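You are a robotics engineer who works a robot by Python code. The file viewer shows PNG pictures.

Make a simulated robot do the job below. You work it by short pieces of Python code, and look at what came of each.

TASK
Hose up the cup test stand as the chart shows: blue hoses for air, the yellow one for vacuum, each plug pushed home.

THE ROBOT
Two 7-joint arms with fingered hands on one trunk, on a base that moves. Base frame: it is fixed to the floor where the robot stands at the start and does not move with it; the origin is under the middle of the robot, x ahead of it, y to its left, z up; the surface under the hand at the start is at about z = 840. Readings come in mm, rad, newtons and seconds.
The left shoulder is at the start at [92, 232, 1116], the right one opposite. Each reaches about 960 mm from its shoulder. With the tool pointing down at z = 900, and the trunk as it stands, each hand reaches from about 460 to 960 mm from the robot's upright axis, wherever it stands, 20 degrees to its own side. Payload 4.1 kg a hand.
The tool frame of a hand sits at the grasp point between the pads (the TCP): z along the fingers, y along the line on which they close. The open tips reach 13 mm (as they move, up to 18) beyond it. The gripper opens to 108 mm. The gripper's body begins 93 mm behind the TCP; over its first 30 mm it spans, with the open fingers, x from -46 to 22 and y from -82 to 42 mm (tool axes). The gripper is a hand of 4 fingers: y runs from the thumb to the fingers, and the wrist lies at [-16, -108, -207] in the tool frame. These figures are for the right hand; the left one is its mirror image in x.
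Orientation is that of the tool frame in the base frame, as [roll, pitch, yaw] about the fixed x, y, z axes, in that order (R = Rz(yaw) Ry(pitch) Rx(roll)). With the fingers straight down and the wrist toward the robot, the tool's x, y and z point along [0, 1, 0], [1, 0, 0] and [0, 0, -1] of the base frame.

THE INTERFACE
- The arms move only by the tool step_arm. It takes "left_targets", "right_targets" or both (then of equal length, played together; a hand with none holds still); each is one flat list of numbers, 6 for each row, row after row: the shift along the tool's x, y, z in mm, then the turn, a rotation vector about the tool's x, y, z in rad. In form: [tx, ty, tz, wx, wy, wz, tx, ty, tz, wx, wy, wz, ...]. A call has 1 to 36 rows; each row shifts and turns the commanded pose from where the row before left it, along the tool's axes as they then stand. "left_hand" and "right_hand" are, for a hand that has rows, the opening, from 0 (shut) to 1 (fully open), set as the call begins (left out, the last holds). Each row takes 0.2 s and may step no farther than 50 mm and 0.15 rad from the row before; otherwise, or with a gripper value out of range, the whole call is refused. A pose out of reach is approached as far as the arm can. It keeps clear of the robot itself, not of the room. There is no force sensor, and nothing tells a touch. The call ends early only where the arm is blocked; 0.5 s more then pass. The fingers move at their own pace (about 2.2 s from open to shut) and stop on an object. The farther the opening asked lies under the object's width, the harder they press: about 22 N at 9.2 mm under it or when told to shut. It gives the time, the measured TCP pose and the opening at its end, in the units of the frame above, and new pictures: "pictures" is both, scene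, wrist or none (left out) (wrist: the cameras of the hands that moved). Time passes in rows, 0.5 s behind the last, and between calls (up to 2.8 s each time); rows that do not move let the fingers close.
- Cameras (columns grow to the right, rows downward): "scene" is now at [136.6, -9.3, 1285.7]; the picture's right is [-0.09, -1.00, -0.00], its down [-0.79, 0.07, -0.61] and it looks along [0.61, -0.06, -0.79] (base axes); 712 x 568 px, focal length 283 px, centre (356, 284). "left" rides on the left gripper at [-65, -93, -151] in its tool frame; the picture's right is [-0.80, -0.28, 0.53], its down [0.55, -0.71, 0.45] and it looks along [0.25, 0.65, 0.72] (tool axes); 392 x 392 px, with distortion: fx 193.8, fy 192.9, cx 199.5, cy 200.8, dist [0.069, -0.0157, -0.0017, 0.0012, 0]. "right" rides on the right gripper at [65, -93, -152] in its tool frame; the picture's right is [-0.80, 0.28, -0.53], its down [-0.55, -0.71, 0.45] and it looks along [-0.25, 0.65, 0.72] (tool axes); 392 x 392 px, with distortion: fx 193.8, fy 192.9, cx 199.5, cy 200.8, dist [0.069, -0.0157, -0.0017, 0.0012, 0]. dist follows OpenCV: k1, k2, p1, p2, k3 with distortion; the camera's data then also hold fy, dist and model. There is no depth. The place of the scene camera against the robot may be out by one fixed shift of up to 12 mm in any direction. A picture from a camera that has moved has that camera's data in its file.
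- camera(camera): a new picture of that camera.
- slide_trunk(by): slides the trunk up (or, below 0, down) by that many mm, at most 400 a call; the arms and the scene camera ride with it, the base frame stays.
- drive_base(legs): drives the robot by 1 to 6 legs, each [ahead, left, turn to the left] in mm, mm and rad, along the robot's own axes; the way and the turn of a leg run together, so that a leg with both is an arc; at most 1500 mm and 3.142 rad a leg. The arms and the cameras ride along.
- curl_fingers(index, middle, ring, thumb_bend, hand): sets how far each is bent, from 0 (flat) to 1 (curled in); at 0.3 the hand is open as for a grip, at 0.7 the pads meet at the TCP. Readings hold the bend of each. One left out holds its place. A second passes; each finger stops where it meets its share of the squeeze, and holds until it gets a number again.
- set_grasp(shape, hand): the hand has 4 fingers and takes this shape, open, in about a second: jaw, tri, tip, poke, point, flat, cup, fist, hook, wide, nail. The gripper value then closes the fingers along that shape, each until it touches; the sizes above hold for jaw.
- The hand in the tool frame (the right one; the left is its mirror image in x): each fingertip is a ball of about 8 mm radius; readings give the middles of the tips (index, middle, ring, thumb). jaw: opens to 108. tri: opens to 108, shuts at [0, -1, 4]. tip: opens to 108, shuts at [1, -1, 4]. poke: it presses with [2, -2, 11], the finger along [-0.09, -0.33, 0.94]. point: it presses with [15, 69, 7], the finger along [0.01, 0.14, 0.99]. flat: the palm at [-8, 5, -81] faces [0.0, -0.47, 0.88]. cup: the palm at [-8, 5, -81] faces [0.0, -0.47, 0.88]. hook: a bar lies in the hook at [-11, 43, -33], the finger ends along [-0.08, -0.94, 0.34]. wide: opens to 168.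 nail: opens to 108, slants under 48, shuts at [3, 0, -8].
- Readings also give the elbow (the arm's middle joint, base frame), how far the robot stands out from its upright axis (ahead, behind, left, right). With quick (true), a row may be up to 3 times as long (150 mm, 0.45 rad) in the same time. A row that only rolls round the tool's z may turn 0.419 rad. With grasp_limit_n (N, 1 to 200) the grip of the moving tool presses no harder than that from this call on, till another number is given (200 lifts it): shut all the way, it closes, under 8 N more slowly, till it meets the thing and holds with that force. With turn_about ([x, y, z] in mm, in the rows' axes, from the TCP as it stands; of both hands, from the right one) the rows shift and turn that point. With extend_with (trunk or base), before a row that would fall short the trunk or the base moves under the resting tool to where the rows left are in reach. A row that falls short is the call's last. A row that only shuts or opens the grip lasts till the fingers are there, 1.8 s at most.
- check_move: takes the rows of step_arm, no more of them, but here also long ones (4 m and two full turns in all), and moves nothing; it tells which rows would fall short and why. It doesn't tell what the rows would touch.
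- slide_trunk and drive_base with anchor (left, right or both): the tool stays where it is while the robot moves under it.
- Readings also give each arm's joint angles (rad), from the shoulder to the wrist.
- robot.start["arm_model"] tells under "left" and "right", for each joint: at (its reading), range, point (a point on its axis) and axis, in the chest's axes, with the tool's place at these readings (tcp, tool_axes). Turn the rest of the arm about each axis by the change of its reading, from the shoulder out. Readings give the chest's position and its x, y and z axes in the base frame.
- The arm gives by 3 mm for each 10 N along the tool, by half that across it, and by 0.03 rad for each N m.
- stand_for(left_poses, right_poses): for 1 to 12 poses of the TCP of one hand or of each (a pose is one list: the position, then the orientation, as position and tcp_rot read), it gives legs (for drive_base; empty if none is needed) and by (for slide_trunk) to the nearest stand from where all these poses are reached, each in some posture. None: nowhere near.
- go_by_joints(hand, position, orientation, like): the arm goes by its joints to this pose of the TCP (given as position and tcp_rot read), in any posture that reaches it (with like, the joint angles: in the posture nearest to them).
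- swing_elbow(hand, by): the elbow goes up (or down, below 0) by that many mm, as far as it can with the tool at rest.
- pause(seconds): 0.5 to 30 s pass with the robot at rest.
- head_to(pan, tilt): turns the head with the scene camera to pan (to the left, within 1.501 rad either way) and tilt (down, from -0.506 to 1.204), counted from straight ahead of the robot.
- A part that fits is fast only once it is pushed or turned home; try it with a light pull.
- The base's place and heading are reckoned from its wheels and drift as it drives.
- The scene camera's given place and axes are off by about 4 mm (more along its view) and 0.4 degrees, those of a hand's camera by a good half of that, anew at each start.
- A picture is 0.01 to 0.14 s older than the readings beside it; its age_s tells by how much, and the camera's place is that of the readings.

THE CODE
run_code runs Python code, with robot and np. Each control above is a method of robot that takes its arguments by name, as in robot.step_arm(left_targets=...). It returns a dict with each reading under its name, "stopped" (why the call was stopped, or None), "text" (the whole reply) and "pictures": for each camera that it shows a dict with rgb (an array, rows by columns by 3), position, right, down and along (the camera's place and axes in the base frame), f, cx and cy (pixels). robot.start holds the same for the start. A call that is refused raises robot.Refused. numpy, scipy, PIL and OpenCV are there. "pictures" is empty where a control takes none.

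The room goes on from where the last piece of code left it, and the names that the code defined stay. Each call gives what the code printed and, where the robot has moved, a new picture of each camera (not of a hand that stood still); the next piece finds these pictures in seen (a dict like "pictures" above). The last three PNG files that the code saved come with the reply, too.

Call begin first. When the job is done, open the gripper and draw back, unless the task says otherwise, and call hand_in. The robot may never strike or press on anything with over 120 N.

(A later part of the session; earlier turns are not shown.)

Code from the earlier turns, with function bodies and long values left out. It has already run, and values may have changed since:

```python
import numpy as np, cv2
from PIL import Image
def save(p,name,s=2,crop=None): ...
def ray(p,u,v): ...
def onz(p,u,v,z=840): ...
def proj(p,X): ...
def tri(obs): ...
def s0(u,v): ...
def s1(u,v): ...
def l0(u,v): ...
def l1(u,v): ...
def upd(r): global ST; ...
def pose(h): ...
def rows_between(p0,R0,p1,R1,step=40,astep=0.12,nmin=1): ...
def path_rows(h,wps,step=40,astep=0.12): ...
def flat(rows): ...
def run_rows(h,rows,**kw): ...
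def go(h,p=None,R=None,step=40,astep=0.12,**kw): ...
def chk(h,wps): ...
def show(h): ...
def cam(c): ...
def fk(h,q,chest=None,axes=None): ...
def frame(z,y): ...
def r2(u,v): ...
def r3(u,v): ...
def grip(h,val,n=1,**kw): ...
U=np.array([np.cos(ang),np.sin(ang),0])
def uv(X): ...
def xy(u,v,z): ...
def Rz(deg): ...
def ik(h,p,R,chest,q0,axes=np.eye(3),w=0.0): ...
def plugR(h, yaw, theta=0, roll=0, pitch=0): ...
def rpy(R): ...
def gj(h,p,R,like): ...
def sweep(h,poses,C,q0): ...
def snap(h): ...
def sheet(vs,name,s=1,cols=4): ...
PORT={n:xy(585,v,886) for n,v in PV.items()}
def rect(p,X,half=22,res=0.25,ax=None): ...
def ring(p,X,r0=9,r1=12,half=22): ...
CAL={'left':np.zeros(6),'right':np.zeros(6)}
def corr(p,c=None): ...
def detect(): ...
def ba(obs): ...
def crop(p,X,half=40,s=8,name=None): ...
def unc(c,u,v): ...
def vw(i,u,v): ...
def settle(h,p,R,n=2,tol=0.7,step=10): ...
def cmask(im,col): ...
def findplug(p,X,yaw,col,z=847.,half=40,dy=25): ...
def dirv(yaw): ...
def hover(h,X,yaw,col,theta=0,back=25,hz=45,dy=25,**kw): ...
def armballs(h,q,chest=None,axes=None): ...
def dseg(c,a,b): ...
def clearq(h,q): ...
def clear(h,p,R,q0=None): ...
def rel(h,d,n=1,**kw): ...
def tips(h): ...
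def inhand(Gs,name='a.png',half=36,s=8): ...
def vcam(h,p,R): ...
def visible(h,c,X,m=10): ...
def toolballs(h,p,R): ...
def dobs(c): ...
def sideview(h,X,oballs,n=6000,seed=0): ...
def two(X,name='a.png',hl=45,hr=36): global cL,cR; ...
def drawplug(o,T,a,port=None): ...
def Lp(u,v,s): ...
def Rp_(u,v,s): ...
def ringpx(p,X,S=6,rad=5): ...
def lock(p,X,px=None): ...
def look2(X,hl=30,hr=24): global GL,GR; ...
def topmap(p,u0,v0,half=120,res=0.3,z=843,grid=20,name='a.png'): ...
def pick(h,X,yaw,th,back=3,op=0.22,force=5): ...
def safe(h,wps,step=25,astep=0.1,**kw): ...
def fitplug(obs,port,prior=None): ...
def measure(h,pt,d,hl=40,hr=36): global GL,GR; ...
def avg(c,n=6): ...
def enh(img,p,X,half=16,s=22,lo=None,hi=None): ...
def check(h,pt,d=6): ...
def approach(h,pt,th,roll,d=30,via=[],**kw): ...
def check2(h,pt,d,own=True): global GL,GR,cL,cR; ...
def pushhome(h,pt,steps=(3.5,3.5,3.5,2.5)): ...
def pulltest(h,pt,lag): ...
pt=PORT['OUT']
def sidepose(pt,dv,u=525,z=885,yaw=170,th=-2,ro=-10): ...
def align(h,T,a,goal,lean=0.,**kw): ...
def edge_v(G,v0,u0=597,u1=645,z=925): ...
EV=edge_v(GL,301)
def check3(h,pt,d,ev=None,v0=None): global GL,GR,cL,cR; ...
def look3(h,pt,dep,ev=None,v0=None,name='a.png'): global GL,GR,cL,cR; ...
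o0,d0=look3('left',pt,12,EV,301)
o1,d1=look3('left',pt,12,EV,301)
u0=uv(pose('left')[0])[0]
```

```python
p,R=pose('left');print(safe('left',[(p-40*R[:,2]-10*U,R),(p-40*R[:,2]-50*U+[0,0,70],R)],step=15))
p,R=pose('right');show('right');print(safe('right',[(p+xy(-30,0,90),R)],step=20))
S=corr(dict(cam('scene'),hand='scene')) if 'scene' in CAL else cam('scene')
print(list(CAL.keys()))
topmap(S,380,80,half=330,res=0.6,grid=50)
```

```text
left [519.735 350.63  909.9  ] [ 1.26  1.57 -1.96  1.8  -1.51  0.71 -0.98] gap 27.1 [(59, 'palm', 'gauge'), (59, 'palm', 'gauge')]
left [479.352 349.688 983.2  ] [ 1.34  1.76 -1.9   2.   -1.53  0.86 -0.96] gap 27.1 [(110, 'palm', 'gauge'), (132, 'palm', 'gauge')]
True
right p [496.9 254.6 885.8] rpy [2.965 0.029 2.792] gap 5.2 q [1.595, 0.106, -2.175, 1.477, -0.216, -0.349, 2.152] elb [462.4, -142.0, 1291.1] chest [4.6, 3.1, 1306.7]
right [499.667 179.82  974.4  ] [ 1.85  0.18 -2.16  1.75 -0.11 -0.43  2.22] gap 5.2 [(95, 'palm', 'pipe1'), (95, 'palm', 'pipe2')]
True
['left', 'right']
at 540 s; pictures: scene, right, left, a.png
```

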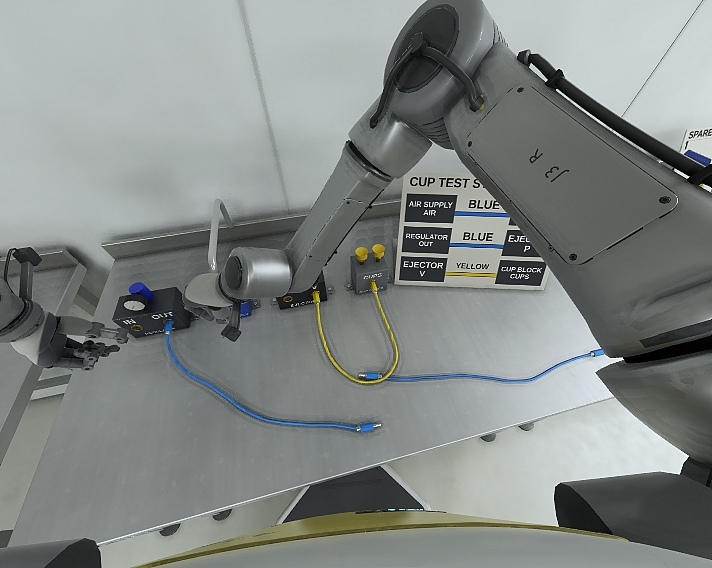

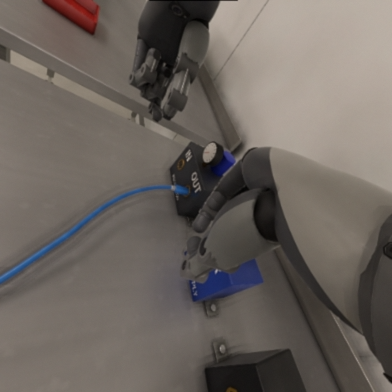

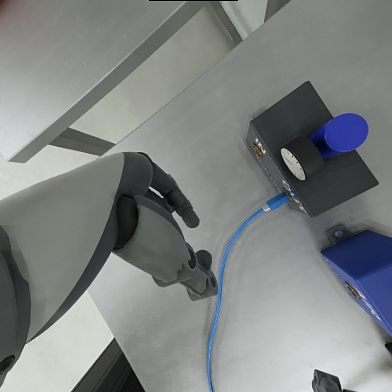

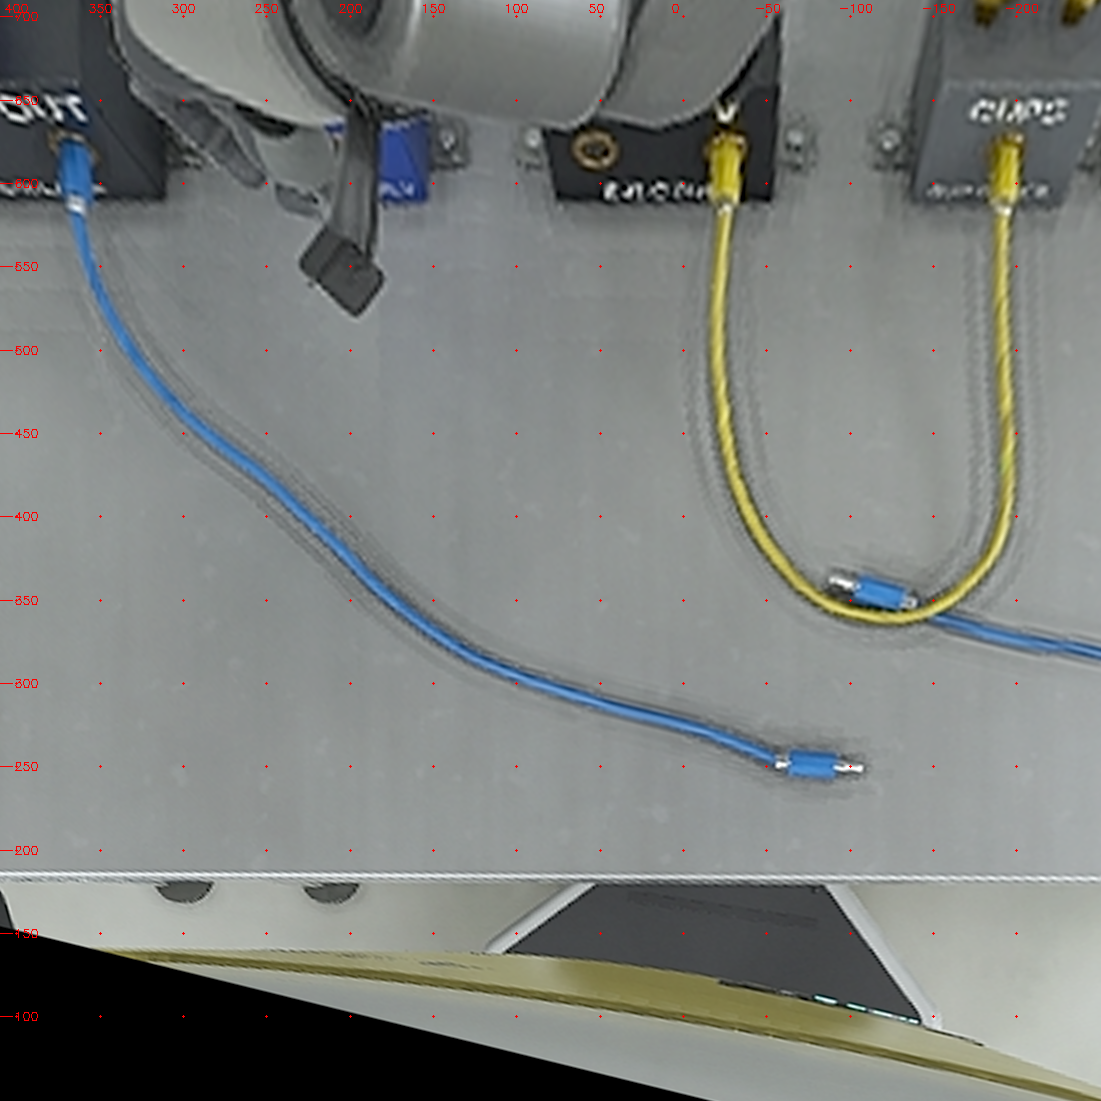

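```python
X=xy(251,-77,847);print(X)
show('left');show('right')
for yaw in(-83,-70,-60):
    for th in(24,):
        R=plugR('left',yaw,th,0)
        print(yaw,th,chk('left',[(xy(420,200,960),plugR('left',-20,10,10)),(xy(330,30,920),plugR('left',-55,20,0)),(X+[0,0,45],R),(X+[0,0,-7],R)])[:700])
        print(clear('left',X,R))
print(chk('right',[(xy(400,0,960),plugR('right',200,10,0)),(xy(320,-50,920),plugR('right',240,20,0)),(X+[0,0,45],plugR('right',277,24,0)),(X+[0,0,-7],plugR('right',277,24,0))])[:700])
```

```text
[259.624 -39.054 847.   ]
left p [422.7 416.6 983. ] rpy [-2.443  0.048 -2.965] gap 27.2 q [1.401, 1.763, -1.963, 2.0, -1.522, 0.852, -0.962] elb [162.3, 599.5, 1412.2] chest [3.7, 3.6, 1303.1]
right p [467.6 251.7 974.4] rpy [2.963 0.033 2.787] gap 5.2 q [1.848, 0.175, -2.164, 1.747, -0.11, -0.433, 2.217] elb [459.3, -138.0, 1391.8] chest [3.7, 3.6, 1303.1]
-83 24 left hand would fall short: row 2, 3, 4 (row 2: the arm would meet the other arm; short by 58.0 mm and 0.175 rad; another posture of the arm reaches the last pose; with extend_with the robot looks for a place from which the rows are in reach)
left fingertips at the last pose, as now bent (base frame): [[280.0, -34.0, 846.0], [252.0, -10.0, 881.0], [247.0, 9.0, 882.0], [237.0, -38.0, 846.0]]
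([(47, 'palm', 'table'), (67, 'palm', 'table'), (101, 'flange', 'table')], np.float64(0.0), np.float64(0.07))
-70 24 left hand would fall short: row 2, 3, 4 (row 2: the arm would meet the other arm; short by 58.0 mm and 0.175 rad; another posture of the arm reaches the last pose; with extend_with the robot looks for a place from which the rows are in reach)
left fingertips at the last pose, as now bent (base frame): [[279.0, -30.0, 846.0], [246.0, -13.0, 881.0], [236.0, 5.0, 882.0], [238.0, -43.0, 846.0]]
([(47, 'palm', 'table'), (67, 'palm', 'table'), (102, 'flange', 'table')], np.float64(0.0), np.float64(0.06))
-60 24 left hand would fall short: row 2, 3, 4 (row 2: the arm would meet the other arm; short by 58.0 mm and 0.175 rad; another posture of the arm reaches the last pose; with extend_with the robot looks for a place from which the rows are in reach)
left fingertips at the last pose, as now bent (base frame): [[277.0, -27.0, 846.0], [242.0, -16.0, 881.0], [229.0, 0.0, 881.0], [239.0, -46.0, 846.0]]
([(47, 'palm', 'table'), (67, 'palm', 'table'), (104, 'flange', 'table')], np.float64(0.0), np.float64(0.08))
every row is in reach
right fingertips at the last pose, as now bent (base frame): [[249.0, -41.0, 849.0], [260.0, -10.0, 884.0], [261.0, 10.0, 885.0], [271.0, -36.0, 850.0]]
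at 540 s; pictures: scene
```

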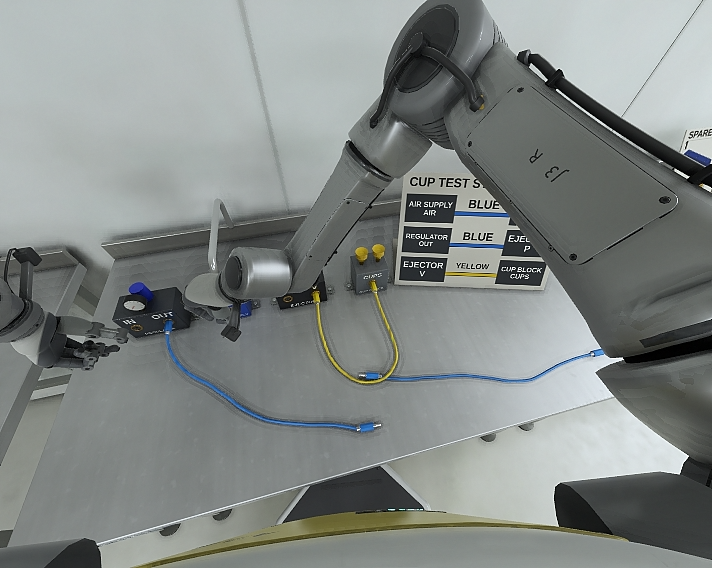

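```python
wps=[(xy(430,0,980),plugR('right',195,5,0)),(xy(360,-160,960),plugR('right',235,5,0)),(xy(320,-260,920),plugR('right',270,5,0))]
print(chk('right',wps)[:500])
print(safe('right',wps,step=30))
S=cam('scene');topmap(S,380,-420,half=360,res=0.6,grid=50)
```

```text
every row is in reach
right fingertips at the last pose, as now bent (base frame): [[344.0, -212.0, 928.0], [359.0, -197.0, 971.0], [362.0, -178.0, 979.0], [366.0, -211.0, 930.0]]
right [429.757  -0.427 981.4  ] [ 1.73  0.6  -2.12  1.86 -0.45  0.29  1.85] gap 5.2 [(145, 'fore', 'cups'), (152, 'palm', 'sil')]
right [ 359.243 -160.361  960.6  ] [ 1.62  0.83 -2.15  1.91 -0.7   0.79  1.3 ] gap 5.2 [(139, 'fore', 'cups'), (166, 'flange', 'cups')]
right [ 321.089 -260.724  919.8  ] [ 1.58  0.86 -2.22  1.91 -1.01  1.04  0.89] gap 5.2 [(134, 'palm', 'table'), (136, 'fore', 'cups')]
True
at 545 s; pictures: scene, right, a.png
```

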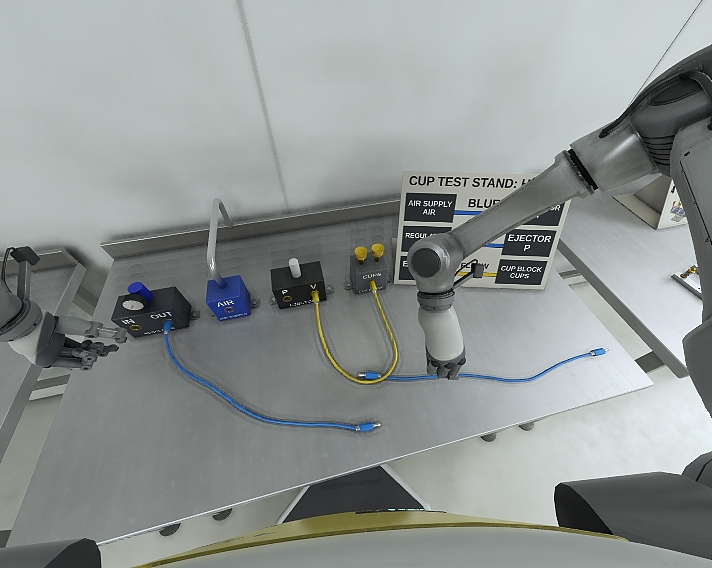

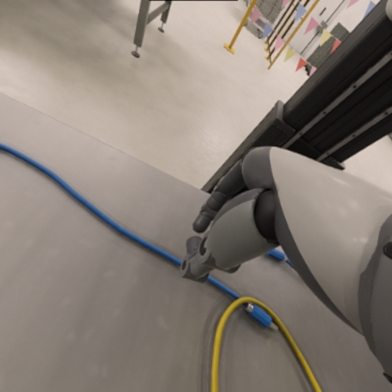

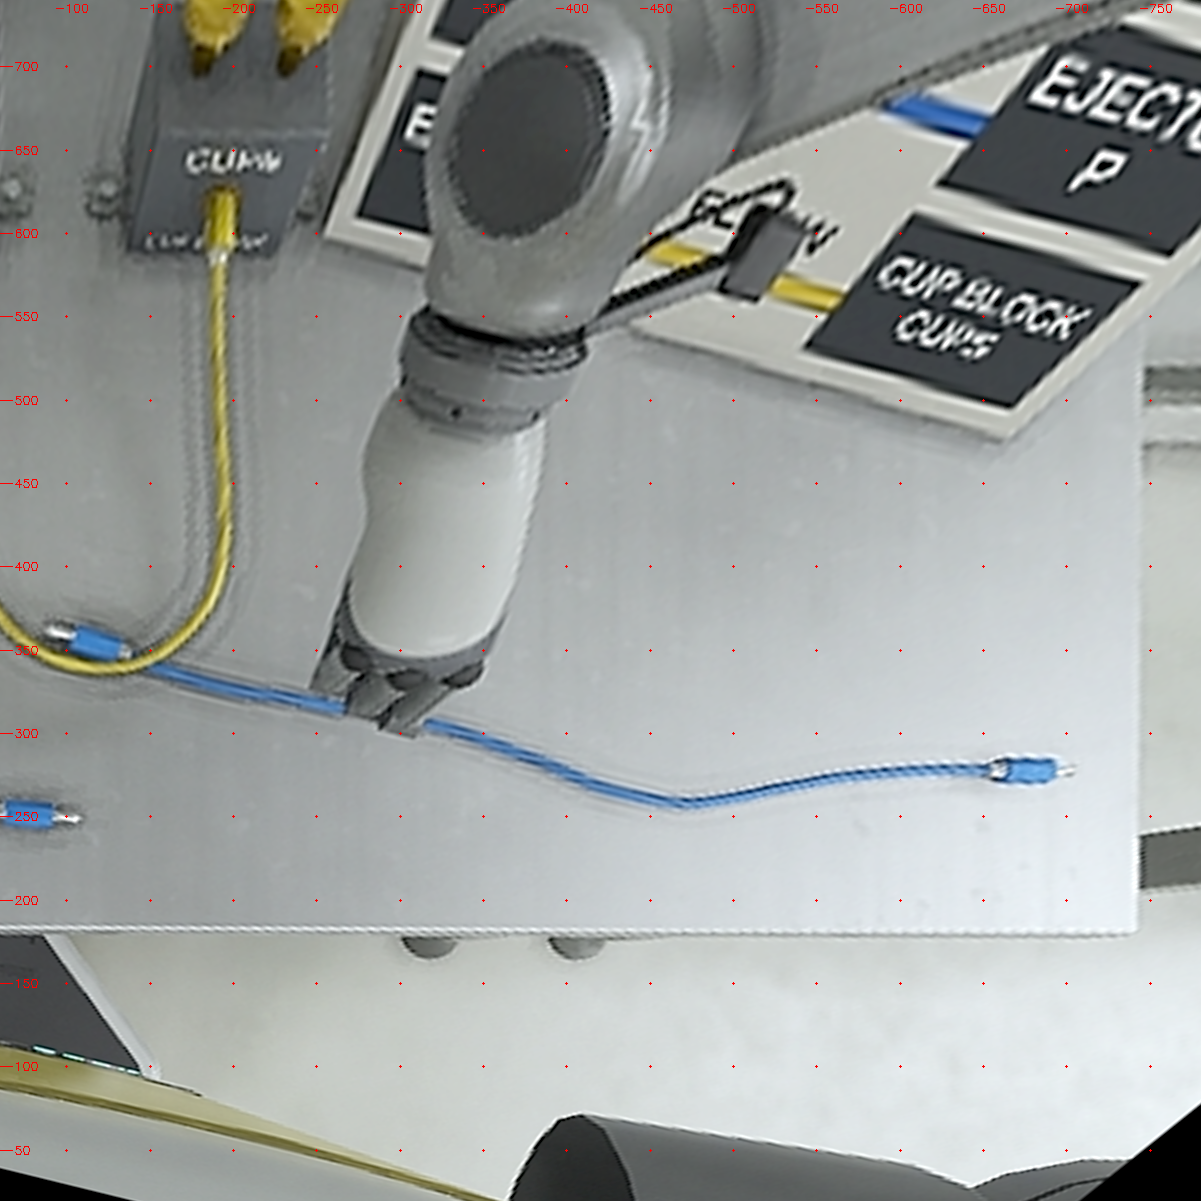

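```python
print(safe('right',[(xy(380,-330,960),plugR('right',230,5,0))],step=30))
for yaw in(-83,-70):
    R=plugR('left',yaw,24,0)
    print(yaw,chk('left',[(xy(420,200,960),plugR('left',-20,10,10)),(xy(330,30,920),plugR('left',-55,20,0)),(X+[0,0,45],R),(X+[0,0,-7],R)])[:500])
```

```text
right [ 380.022 -328.479  961.3  ] [ 1.55  1.18 -2.18  1.78 -0.72  1.03  1.02] gap 5.2 [(148, 'fore', 'chart'), (169, 'wrist', 'chart')]
True
-83 left hand would fall short: row 2, 3, 4 (row 2: the arm would meet the robot's body; short by 5.0 mm and 0.017 rad; another posture of the arm reaches the last pose; with extend_with the robot looks for a place from which the rows are in reach)
left fingertips at the last pose, as now bent (base frame): [[282.0, -35.0, 846.0], [253.0, -11.0, 880.0], [248.0, 9.0, 881.0], [239.0, -38.0, 846.0]]
-70 left hand would fall short: row 2, 3, 4 (row 2: the arm would meet the robot's body; short by 5.0 mm and 0.017 rad; another posture of the arm reaches the last pose; with extend_with the robot looks for a place from which the rows are in reach)
left fingertips at the last pose, as now bent (base frame): [[280.0, -31.0, 846.0], [247.0, -13.0, 880.0], [237.0, 4.0, 881.0], [239.0, -43.0, 846.0]]
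at 548 s; pictures: scene, right
```

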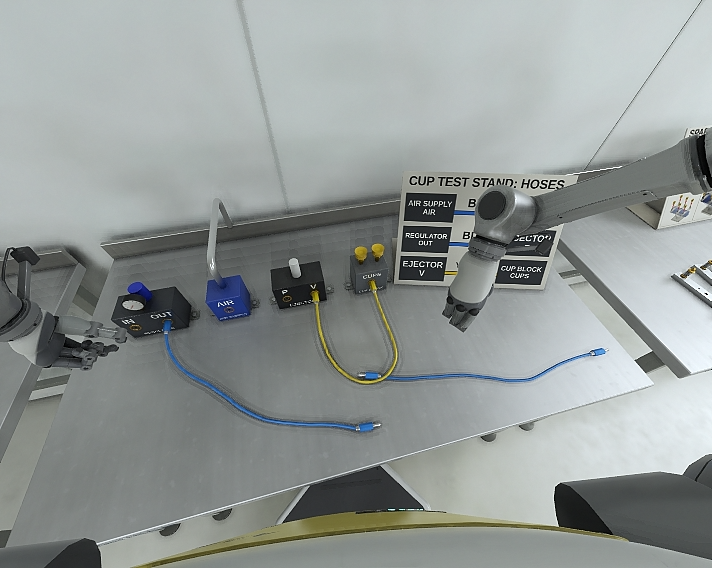

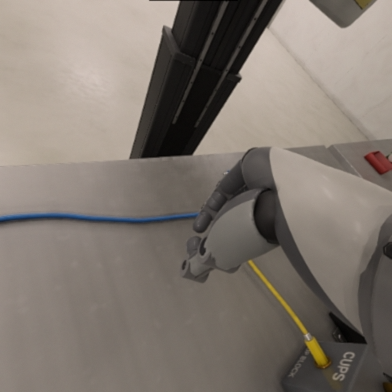

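```python
for (u,v) in[(330,-20),(380,20),(420,40),(400,100),(450,80)]:
    out=[]
    for yaw in(-80,-65,-50,-35):
        Xc=xy(u,v,847);R=plugR('left',yaw,24,0)
        t=chk('left',[(xy(450,200,950),plugR('left',-10,15,10)),(Xc+[0,0,45],R),(Xc+[0,0,-7],R)])
        out.append((yaw,'ok' if t.startswith('every') else t[28:110]))
    print(u,v,out)
```

```text
330 -20 [(-80, 'ok'), (-65, 'ok'), (-50, 'ok'), (-35, 'ok')]
380 20 [(-80, 'row 4 (row 4: joint 3, 5 at its end (1 is at the shoulder); short by 18.0 mm and 0'), (-65, 'ok'), (-50, 'ok'), (-35, 'ok')]
420 40 [(-80, 'row 3, 4 (row 3: joint 5 at its end (1 is at the shoulder); short by 31.0 mm and 0'), (-65, 'ok'), (-50, 'ok'), (-35, 'ok')]
400 100 [(-80, 'row 3, 4 (row 3: joint 4, 5 at its end (1 is at the shoulder); short by 41.0 mm an'), (-65, 'row 3 (row 3: joint 3, 5 at its end (1 is at the shoulder); short by 27.0 mm and 0'), (-50, 'ok'), (-35, 'ok')]
450 80 [(-80, 'ok'), (-65, 'ok'), (-50, 'ok'), (-35, 'ok')]
at 548 s; pictures: scene
```

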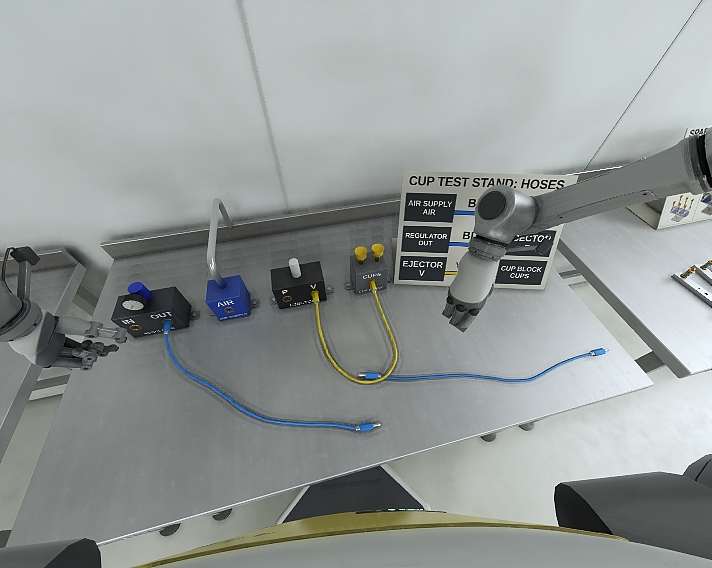

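```python
for th in(24,15):
  for yaw in(-83,-75):
    R=plugR('left',yaw,th,0)
    for via in([(xy(450,200,950),plugR('left',-10,15,10))],[(xy(450,200,950),plugR('left',-10,15,10)),(xy(340,-60,900),plugR('left',-40,th,0))],[(xy(450,200,950),plugR('left',-10,15,10)),(xy(330,-40,892),R)]):
        t=chk('left',via+[(X+[0,0,45],R),(X+[0,0,-7],R)])
        print(th,yaw,len(via),'ok' if t.startswith('every') else t[28:130])
```

```text
24 -83 1 row 3, 4 (row 3: the arm would meet the robot's body; short by 115.0 mm and 0.419 rad; another posture
24 -83 2 row 3, 4 (row 3: the arm would meet the robot's body; short by 44.0 mm and 0.367 rad; another posture 
24 -83 2 row 4, 5 (row 4: the arm would meet the robot's body; short by 30.0 mm and 0.0 rad; another posture of
24 -75 1 row 3, 4 (row 3: the arm would meet the robot's body; short by 126.0 mm and 0.401 rad; another posture
24 -75 2 row 3, 4 (row 3: the arm would meet the robot's body; short by 45.0 mm and 0.314 rad; another posture 
24 -75 2 row 4, 5 (row 4: the arm would meet the robot's body; short by 40.0 mm and 0.0 rad; another posture of
15 -83 1 row 3, 4 (row 3: the arm would meet the robot's body; short by 108.0 mm and 0.401 rad; another posture
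15 -83 2 row 3, 4 (row 3: the arm would meet the robot's body; short by 52.0 mm and 0.419 rad; another posture 
15 -83 2 row 4, 5 (row 4: the arm would meet the robot's body; short by 32.0 mm and 0.0 rad; another posture of
15 -75 1 row 3, 4 (row 3: the arm would meet the robot's body; short by 111.0 mm and 0.367 rad; another posture
15 -75 2 row 3, 4 (row 3: the arm would meet the robot's body; short by 53.0 mm and 0.367 rad; another posture 
15 -75 2 row 4, 5 (row 4: the arm would meet the robot's body; short by 37.0 mm and 0.0 rad; another posture of
at 548 s; pictures: scene
```

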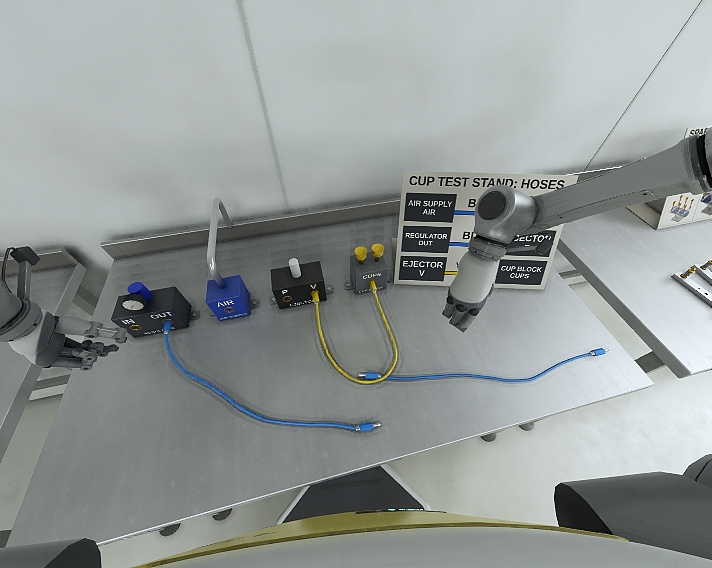

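```python
wps=[(xy(330,-180,940),plugR('right',255,15,0)),(X+xy(0,25,60),plugR('right',277,24,0))]
print(chk('right',wps)[:200])
print(safe('right',wps,step=30,right_hand=0.25))
Xc,yw=hover('right',X,277,'b',theta=24,back=30)
```

```text
every row is in reach
right fingertips at the last pose, as now bent (base frame): [[245.0, -15.0, 913.0], [257.0, 15.0, 949.0], [257.0, 35.0, 950.0], [267.0, -11.0, 915.0]]
right [ 330.771 -178.35   937.4  ] [ 1.63  0.66 -2.18  1.84 -0.82  1.01  1.25] gap 25.0 [(112, 'fore', 'cups'), (141, 'fore', 'cups')]
right [251.233 -53.624 908.2  ] [ 1.64  0.11 -2.1   1.72 -0.88  1.11  1.47] gap 25.0 [(110, 'palm', 'table'), (130, 'palm', 'table')]
True
plug [252.228 -84.008 847.   ] 274.0
at 553 s; pictures: scene, right, a.png
```

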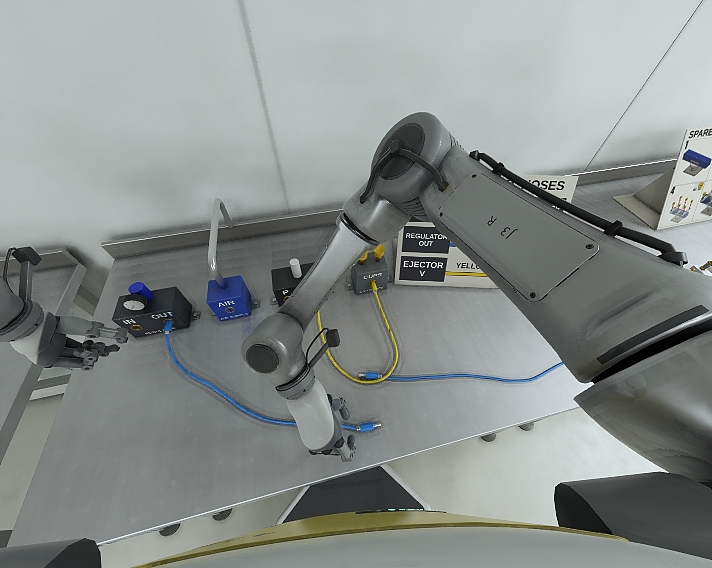

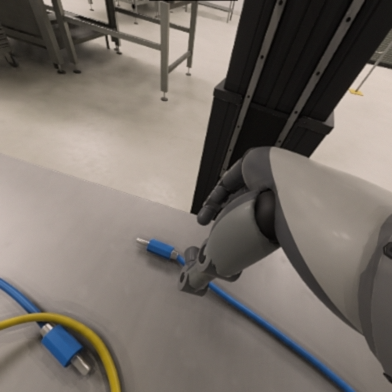

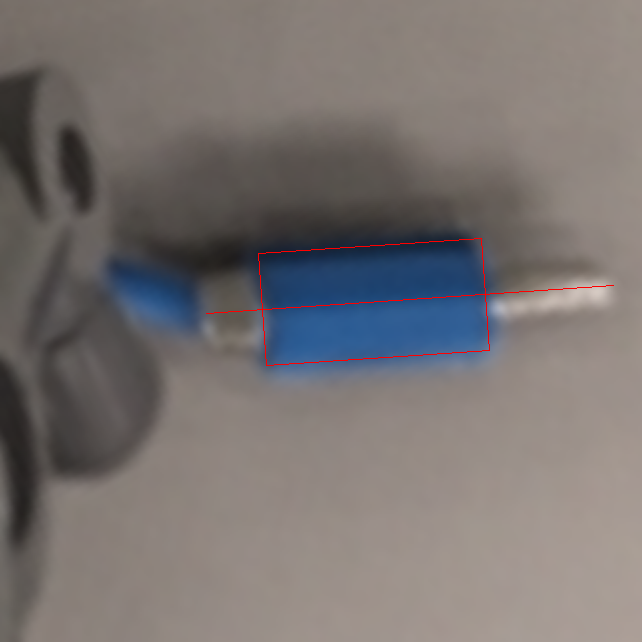

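```python
pick('right',Xc,yw,15)
```

```text
[252.433 -81.392 846.   ] [251.184 -81.017 839.9  ] gap 23.9 idx [1.9, 20.6, -6.5] mid [-8.4, -4.5, -50.8] th [-0.2, -19.6, -9.4]
[251.763 -81.205 841.4  ] gap 11.0 idx [1.1, 12.9, -8.2] mid [-9.2, -4.2, -58.4] th [1.6, -12.3, -9.5]
[252.228 -81.477 864.3  ] gap 11.4 idx [2.1, 12.9, -6.3] mid [-9.4, -2.4, -58.0] th [1.6, -12.3, -9.5]
at 560 s; pictures: scene, right, a.png
```

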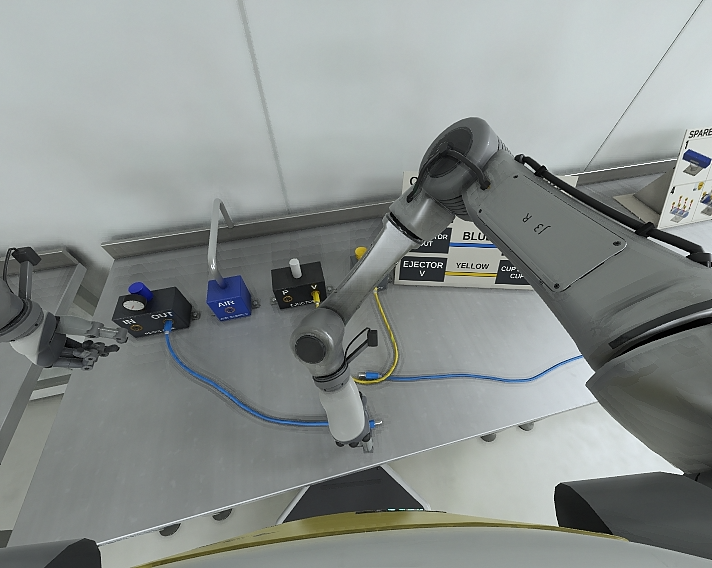

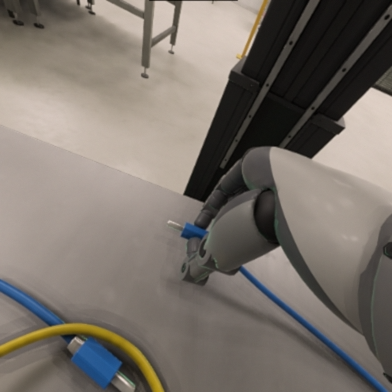

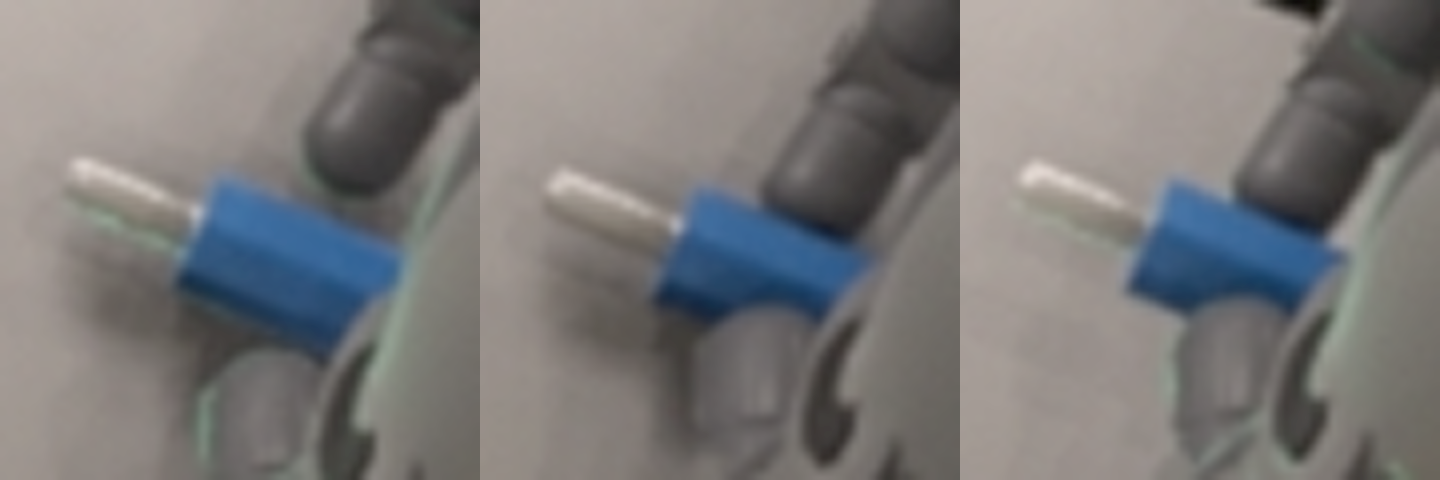

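```python
grip('right',0.0,n=1,grasp_limit_n=8)
R2=plugR('right',320,15,0)
wps=[(xy(300,-25,866),plugR('right',292,15,0)),(xy(395,25,862),R2),(xy(395,25,843),R2)]
t=chk('right',wps);print(t[:200])
if t.startswith('every'):
    print(safe('right',wps,step=10,astep=0.06))
    print(tips('right'))
```

```text
every row is in reach
right fingertips at the last pose, as now bent (base frame): [[378.0, 72.0, 850.0], [370.0, 100.0, 897.0], [357.0, 115.0, 900.0], [394.0, 93.0, 852.0]]
right [300.17  -24.538 866.3  ] [ 1.58  0.05 -2.09  1.54 -0.96  1.19  1.15] gap 9.8 [(75, 'palm', 'table'), (96, 'palm', 'table')]
right [394.849  25.113 861.   ] [ 1.5  -0.11 -1.91  1.16 -1.28  1.62  0.71] gap 10.5 [(71, 'palm', 'table'), (92, 'palm', 'table')]
right [394.661  24.535 842.1  ] [ 1.42 -0.12 -1.88  1.11 -1.36  1.64  0.7 ] gap 10.0 [(52, 'palm', 'table'), (73, 'palm', 'table')]
True
[394.661  24.535 842.1  ] gap 10.0 idx [1.9, 12.9, -8.3] mid [-8.7, -2.5, -59.3] th [0.9, -13.0, -8.9]
at 566 s; pictures: scene, right
```

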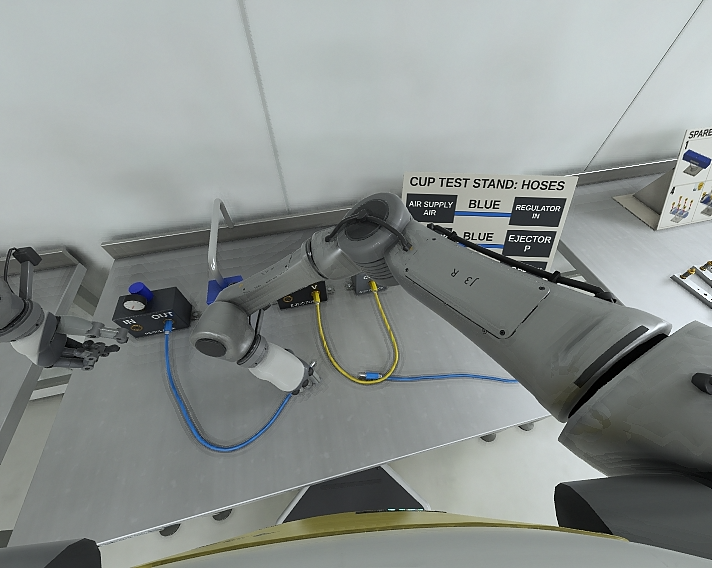

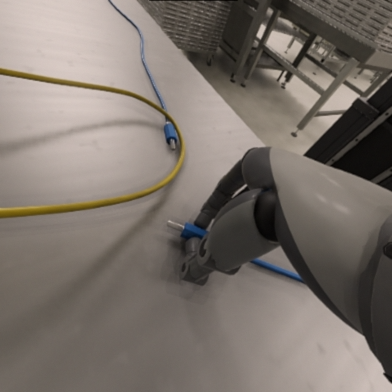

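```python
rel('right',[0,0,-1.5]);grip('right',0.16,n=3);grip('right',0.26,n=3);rel('right',[0,0,12],n=4);rel('right',[0,0,60],n=3)
wps=[(xy(380,-120,950),plugR('right',270,10,0)),(xy(380,-330,960),plugR('right',230,5,0))]
print(chk('right',wps)[:100]);print(safe('right',wps,step=30))
S=cam('scene');topmap(S,380,80,half=330,res=0.6,grid=50)
```

```text
every row is in reach
right fingertips at the last pose, as now bent (base frame): [[406.0, -257.0, 
right [ 378.951 -119.829  950.   ] [ 1.29  0.56 -1.57  1.63 -1.19  1.54  1.3 ] gap 27.2 [(100, 'fore', 'cups'), (117, 'fore', 'cups')]
right [ 380.315 -331.253  960.6  ] [ 1.05  1.22 -1.45  1.74 -1.06  1.34  1.26] gap 27.2 [(136, 'fore', 'chart'), (165, 'fore', 'chart')]
True
at 577 s; pictures: scene, right, a.png
```

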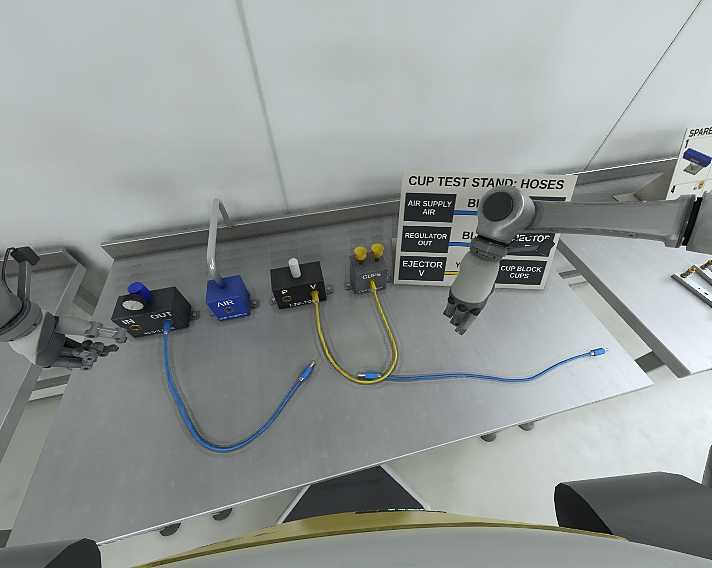

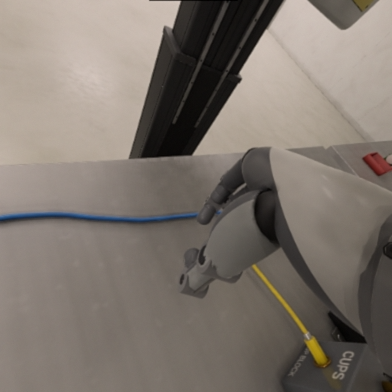

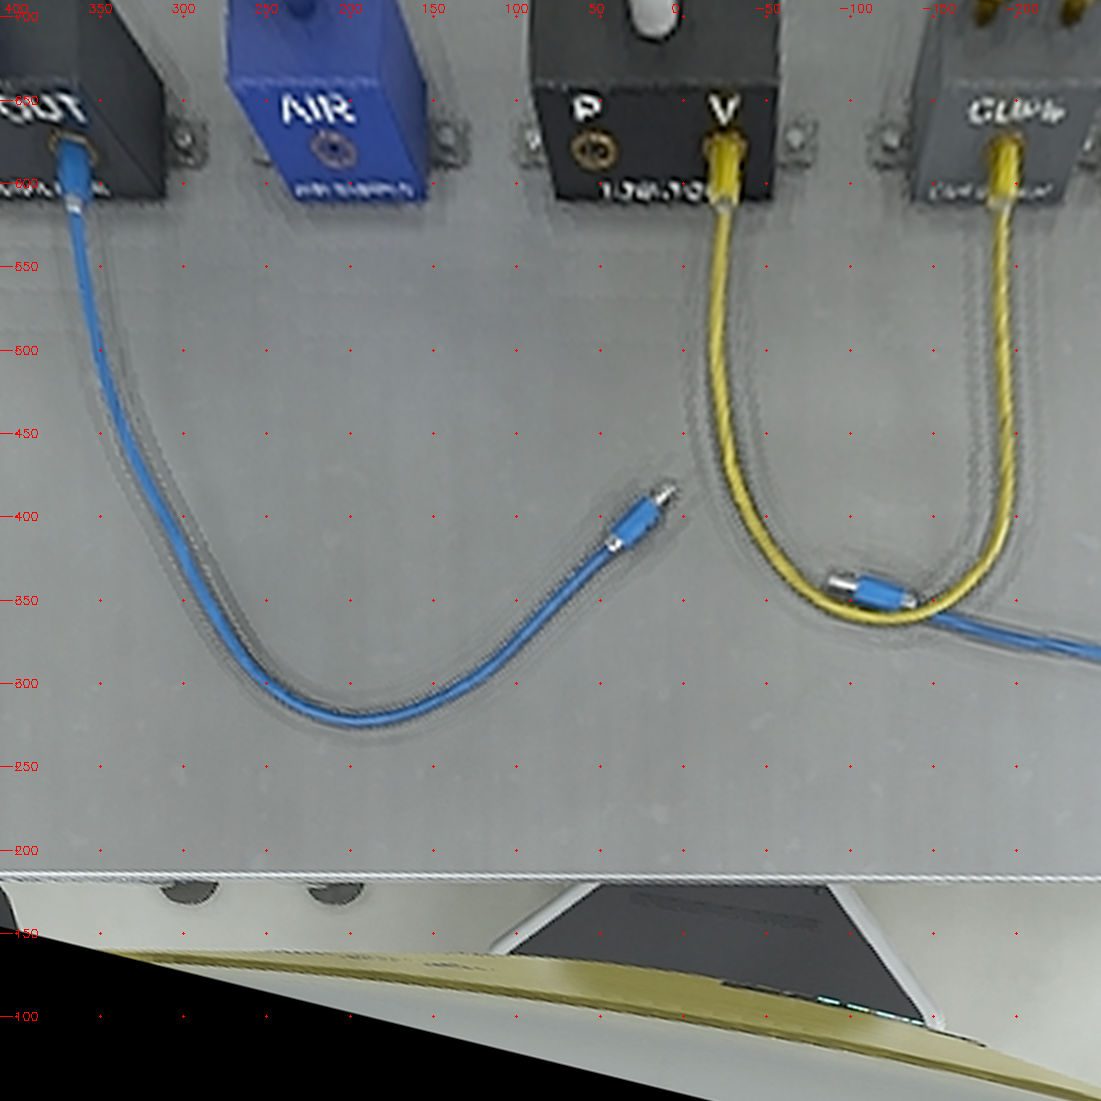

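```python
X=xy(396,24,847);R=plugR('left',-37,24,0)
wps=[(xy(450,200,950),plugR('left',-10,15,10)),(X-30*dirv(-37)+[0,0,50],R)]
t=chk('left',wps+[(X+[0,0,-7],R)]);print(t[:200])
if t.startswith('every'):
    print(safe('left',wps,step=30,left_hand=0.25))
    Xc,yw=hover('left',X,-37,'b',theta=24,back=30)
```

```text
every row is in reach
left fingertips at the last pose, as now bent (base frame): [[401.0, 101.0, 847.0], [364.0, 98.0, 882.0], [346.0, 107.0, 883.0], [373.0, 68.0, 847.0]]
left [451.574 200.354 948.6  ] [ 1.47  1.05 -1.89  2.35 -2.18  1.53  0.1 ] gap 27.2 [(153, 'palm', 'table'), (155, 'palm', 'air')]
left [374.046  44.906 898.   ] [ 1.52  0.21 -2.1   2.3  -2.34  1.8   0.53] gap 27.2 [(99, 'palm', 'table'), (118, 'palm', 'table')]
True
plug [394.011  22.528 847.   ] -36.0
at 583 s; pictures: scene, left, a.png
```

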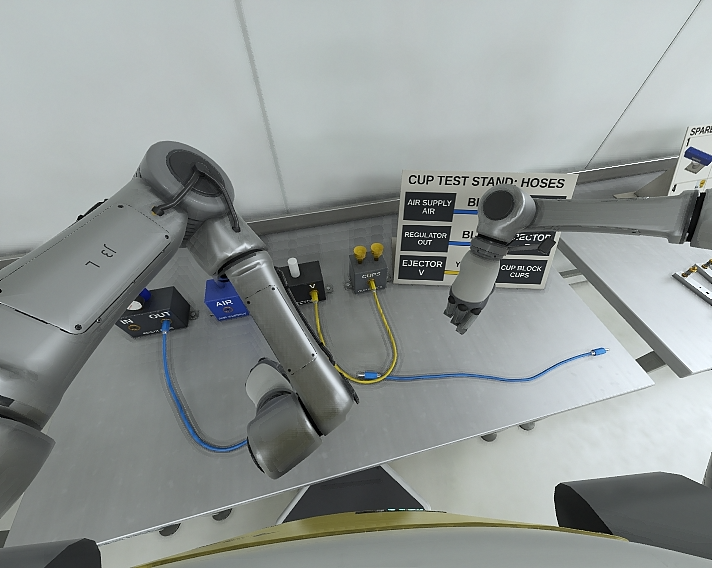

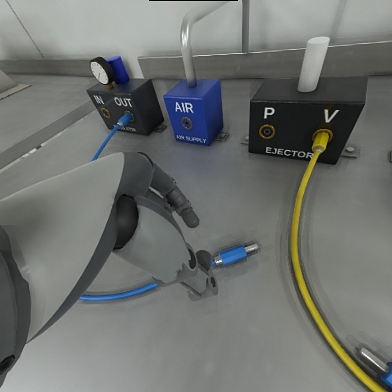

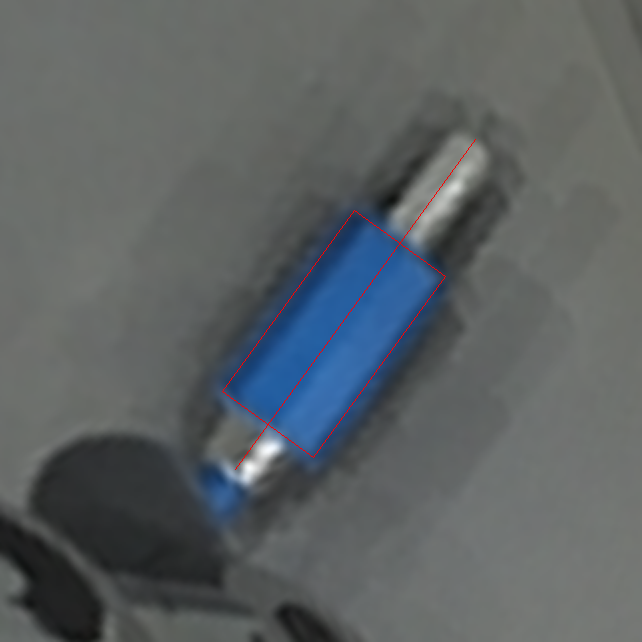

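```python
pick('left',Xc,yw,24,back=4.5)
```

```text
[391.954  24.549 846.   ] [393.069  25.379 839.7  ] gap 22.9 idx [-2.1, 17.1, -8.8] mid [9.2, -4.3, -54.8] th [-1.4, -18.1, -10.1]
[392.614  25.043 839.5  ] gap 14.4 idx [-1.8, 13.1, -9.7] mid [9.2, -3.2, -61.2] th [-1.7, -13.8, -9.7]
[391.418  23.806 863.   ] gap 11.5 idx [-2.5, 14.2, -7.8] mid [8.5, -3.0, -60.0] th [-0.8, -13.2, -9.2]
at 589 s; pictures: scene, left, a.png
```

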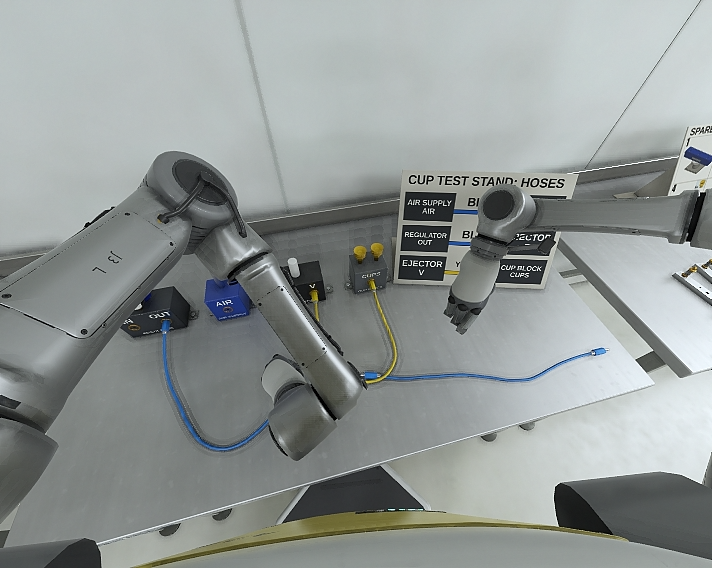

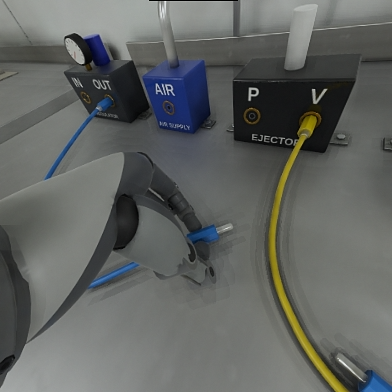

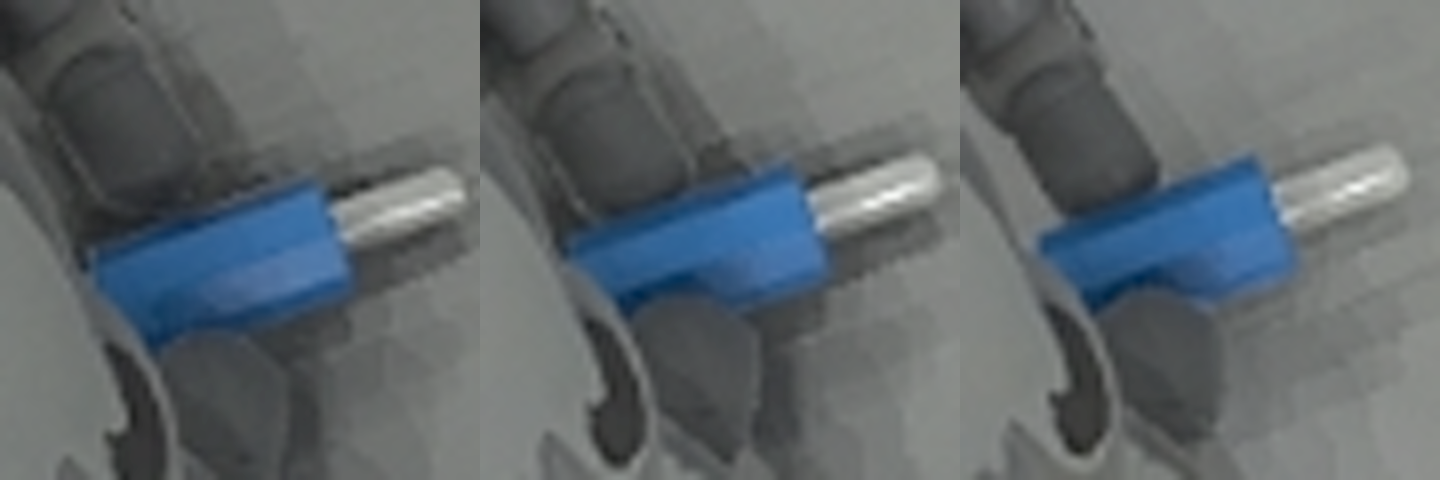

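```python
pt=PORT['P'];grip('left',0.0,n=1,grasp_limit_n=9)
o=approach('left',pt,18,40,d=38,via=[(xy(450,35,880),plugR('left',-10,22,15))])
for dv,z,yaw in[(150,915,160),(150,910,170),(140,905,165),(165,905,165),(130,900,170)]:
    print(dv,z,yaw);sidepose(pt,dv,z=z,yaw=yaw)
```

```text
left [450.669  35.982 879.8  ] [ 1.48  0.5  -1.94  2.07 -2.17  1.48  0.48] gap 10.4 [(77, 'palm', 'table'), (109, 'palm', 'table')]
left [514.232  37.099 879.6  ] [ 1.37  0.82 -1.82  1.98 -2.16  1.04  0.45] gap 10.4 [(56, 'palm', 'table'), (83, 'palm', 'ej')]
[513.807  36.96  879.6  ] gap 10.4 idx [-2.1, 13.8, -8.1] mid [8.5, -3.0, -60.0] th [-0.8, -13.2, -9.2]
150 915 160
cam rel [ 177.351  219.796 -161.416] px [195.288 166.856] True True ([(34, 'palm', 'cups'), (54, 'palm', 'cups'), (63, 'palm', 'cup')], np.float64(0.0), np.float64(0.5))
150 910 170
cam rel [ 163.44   239.201 -156.416] px [210.299 174.906] False True ([(32, 'palm', 'cups'), (43, 'palm', 'cups'), (59, 'palm', 'cup')], np.float64(0.0), np.float64(0.72))
140 905 165
cam rel [ 170.819  219.802 -151.416] px [206.709 172.13 ] True True ([(36, 'palm', 'cups'), (46, 'palm', 'cups'), (59, 'palm', 'cup')], np.float64(0.0), np.float64(0.6))
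165 905 165
cam rel [ 170.819  244.802 -151.416] px [204.218 161.618] True True ([(25, 'palm', 'cups'), (46, 'palm', 'cups'), (52, 'palm', 'cup')], np.float64(0.0), np.float64(0.74))
130 900 170
cam rel [ 163.44   219.201 -146.416] px [215.706 179.599] False True ([(40, 'palm', 'cups'), (41, 'palm', 'cups'), (53, 'palm', 'ej')], np.float64(0.0), np.float64(0.73))
at 594 s; pictures: scene, left, a.png
```

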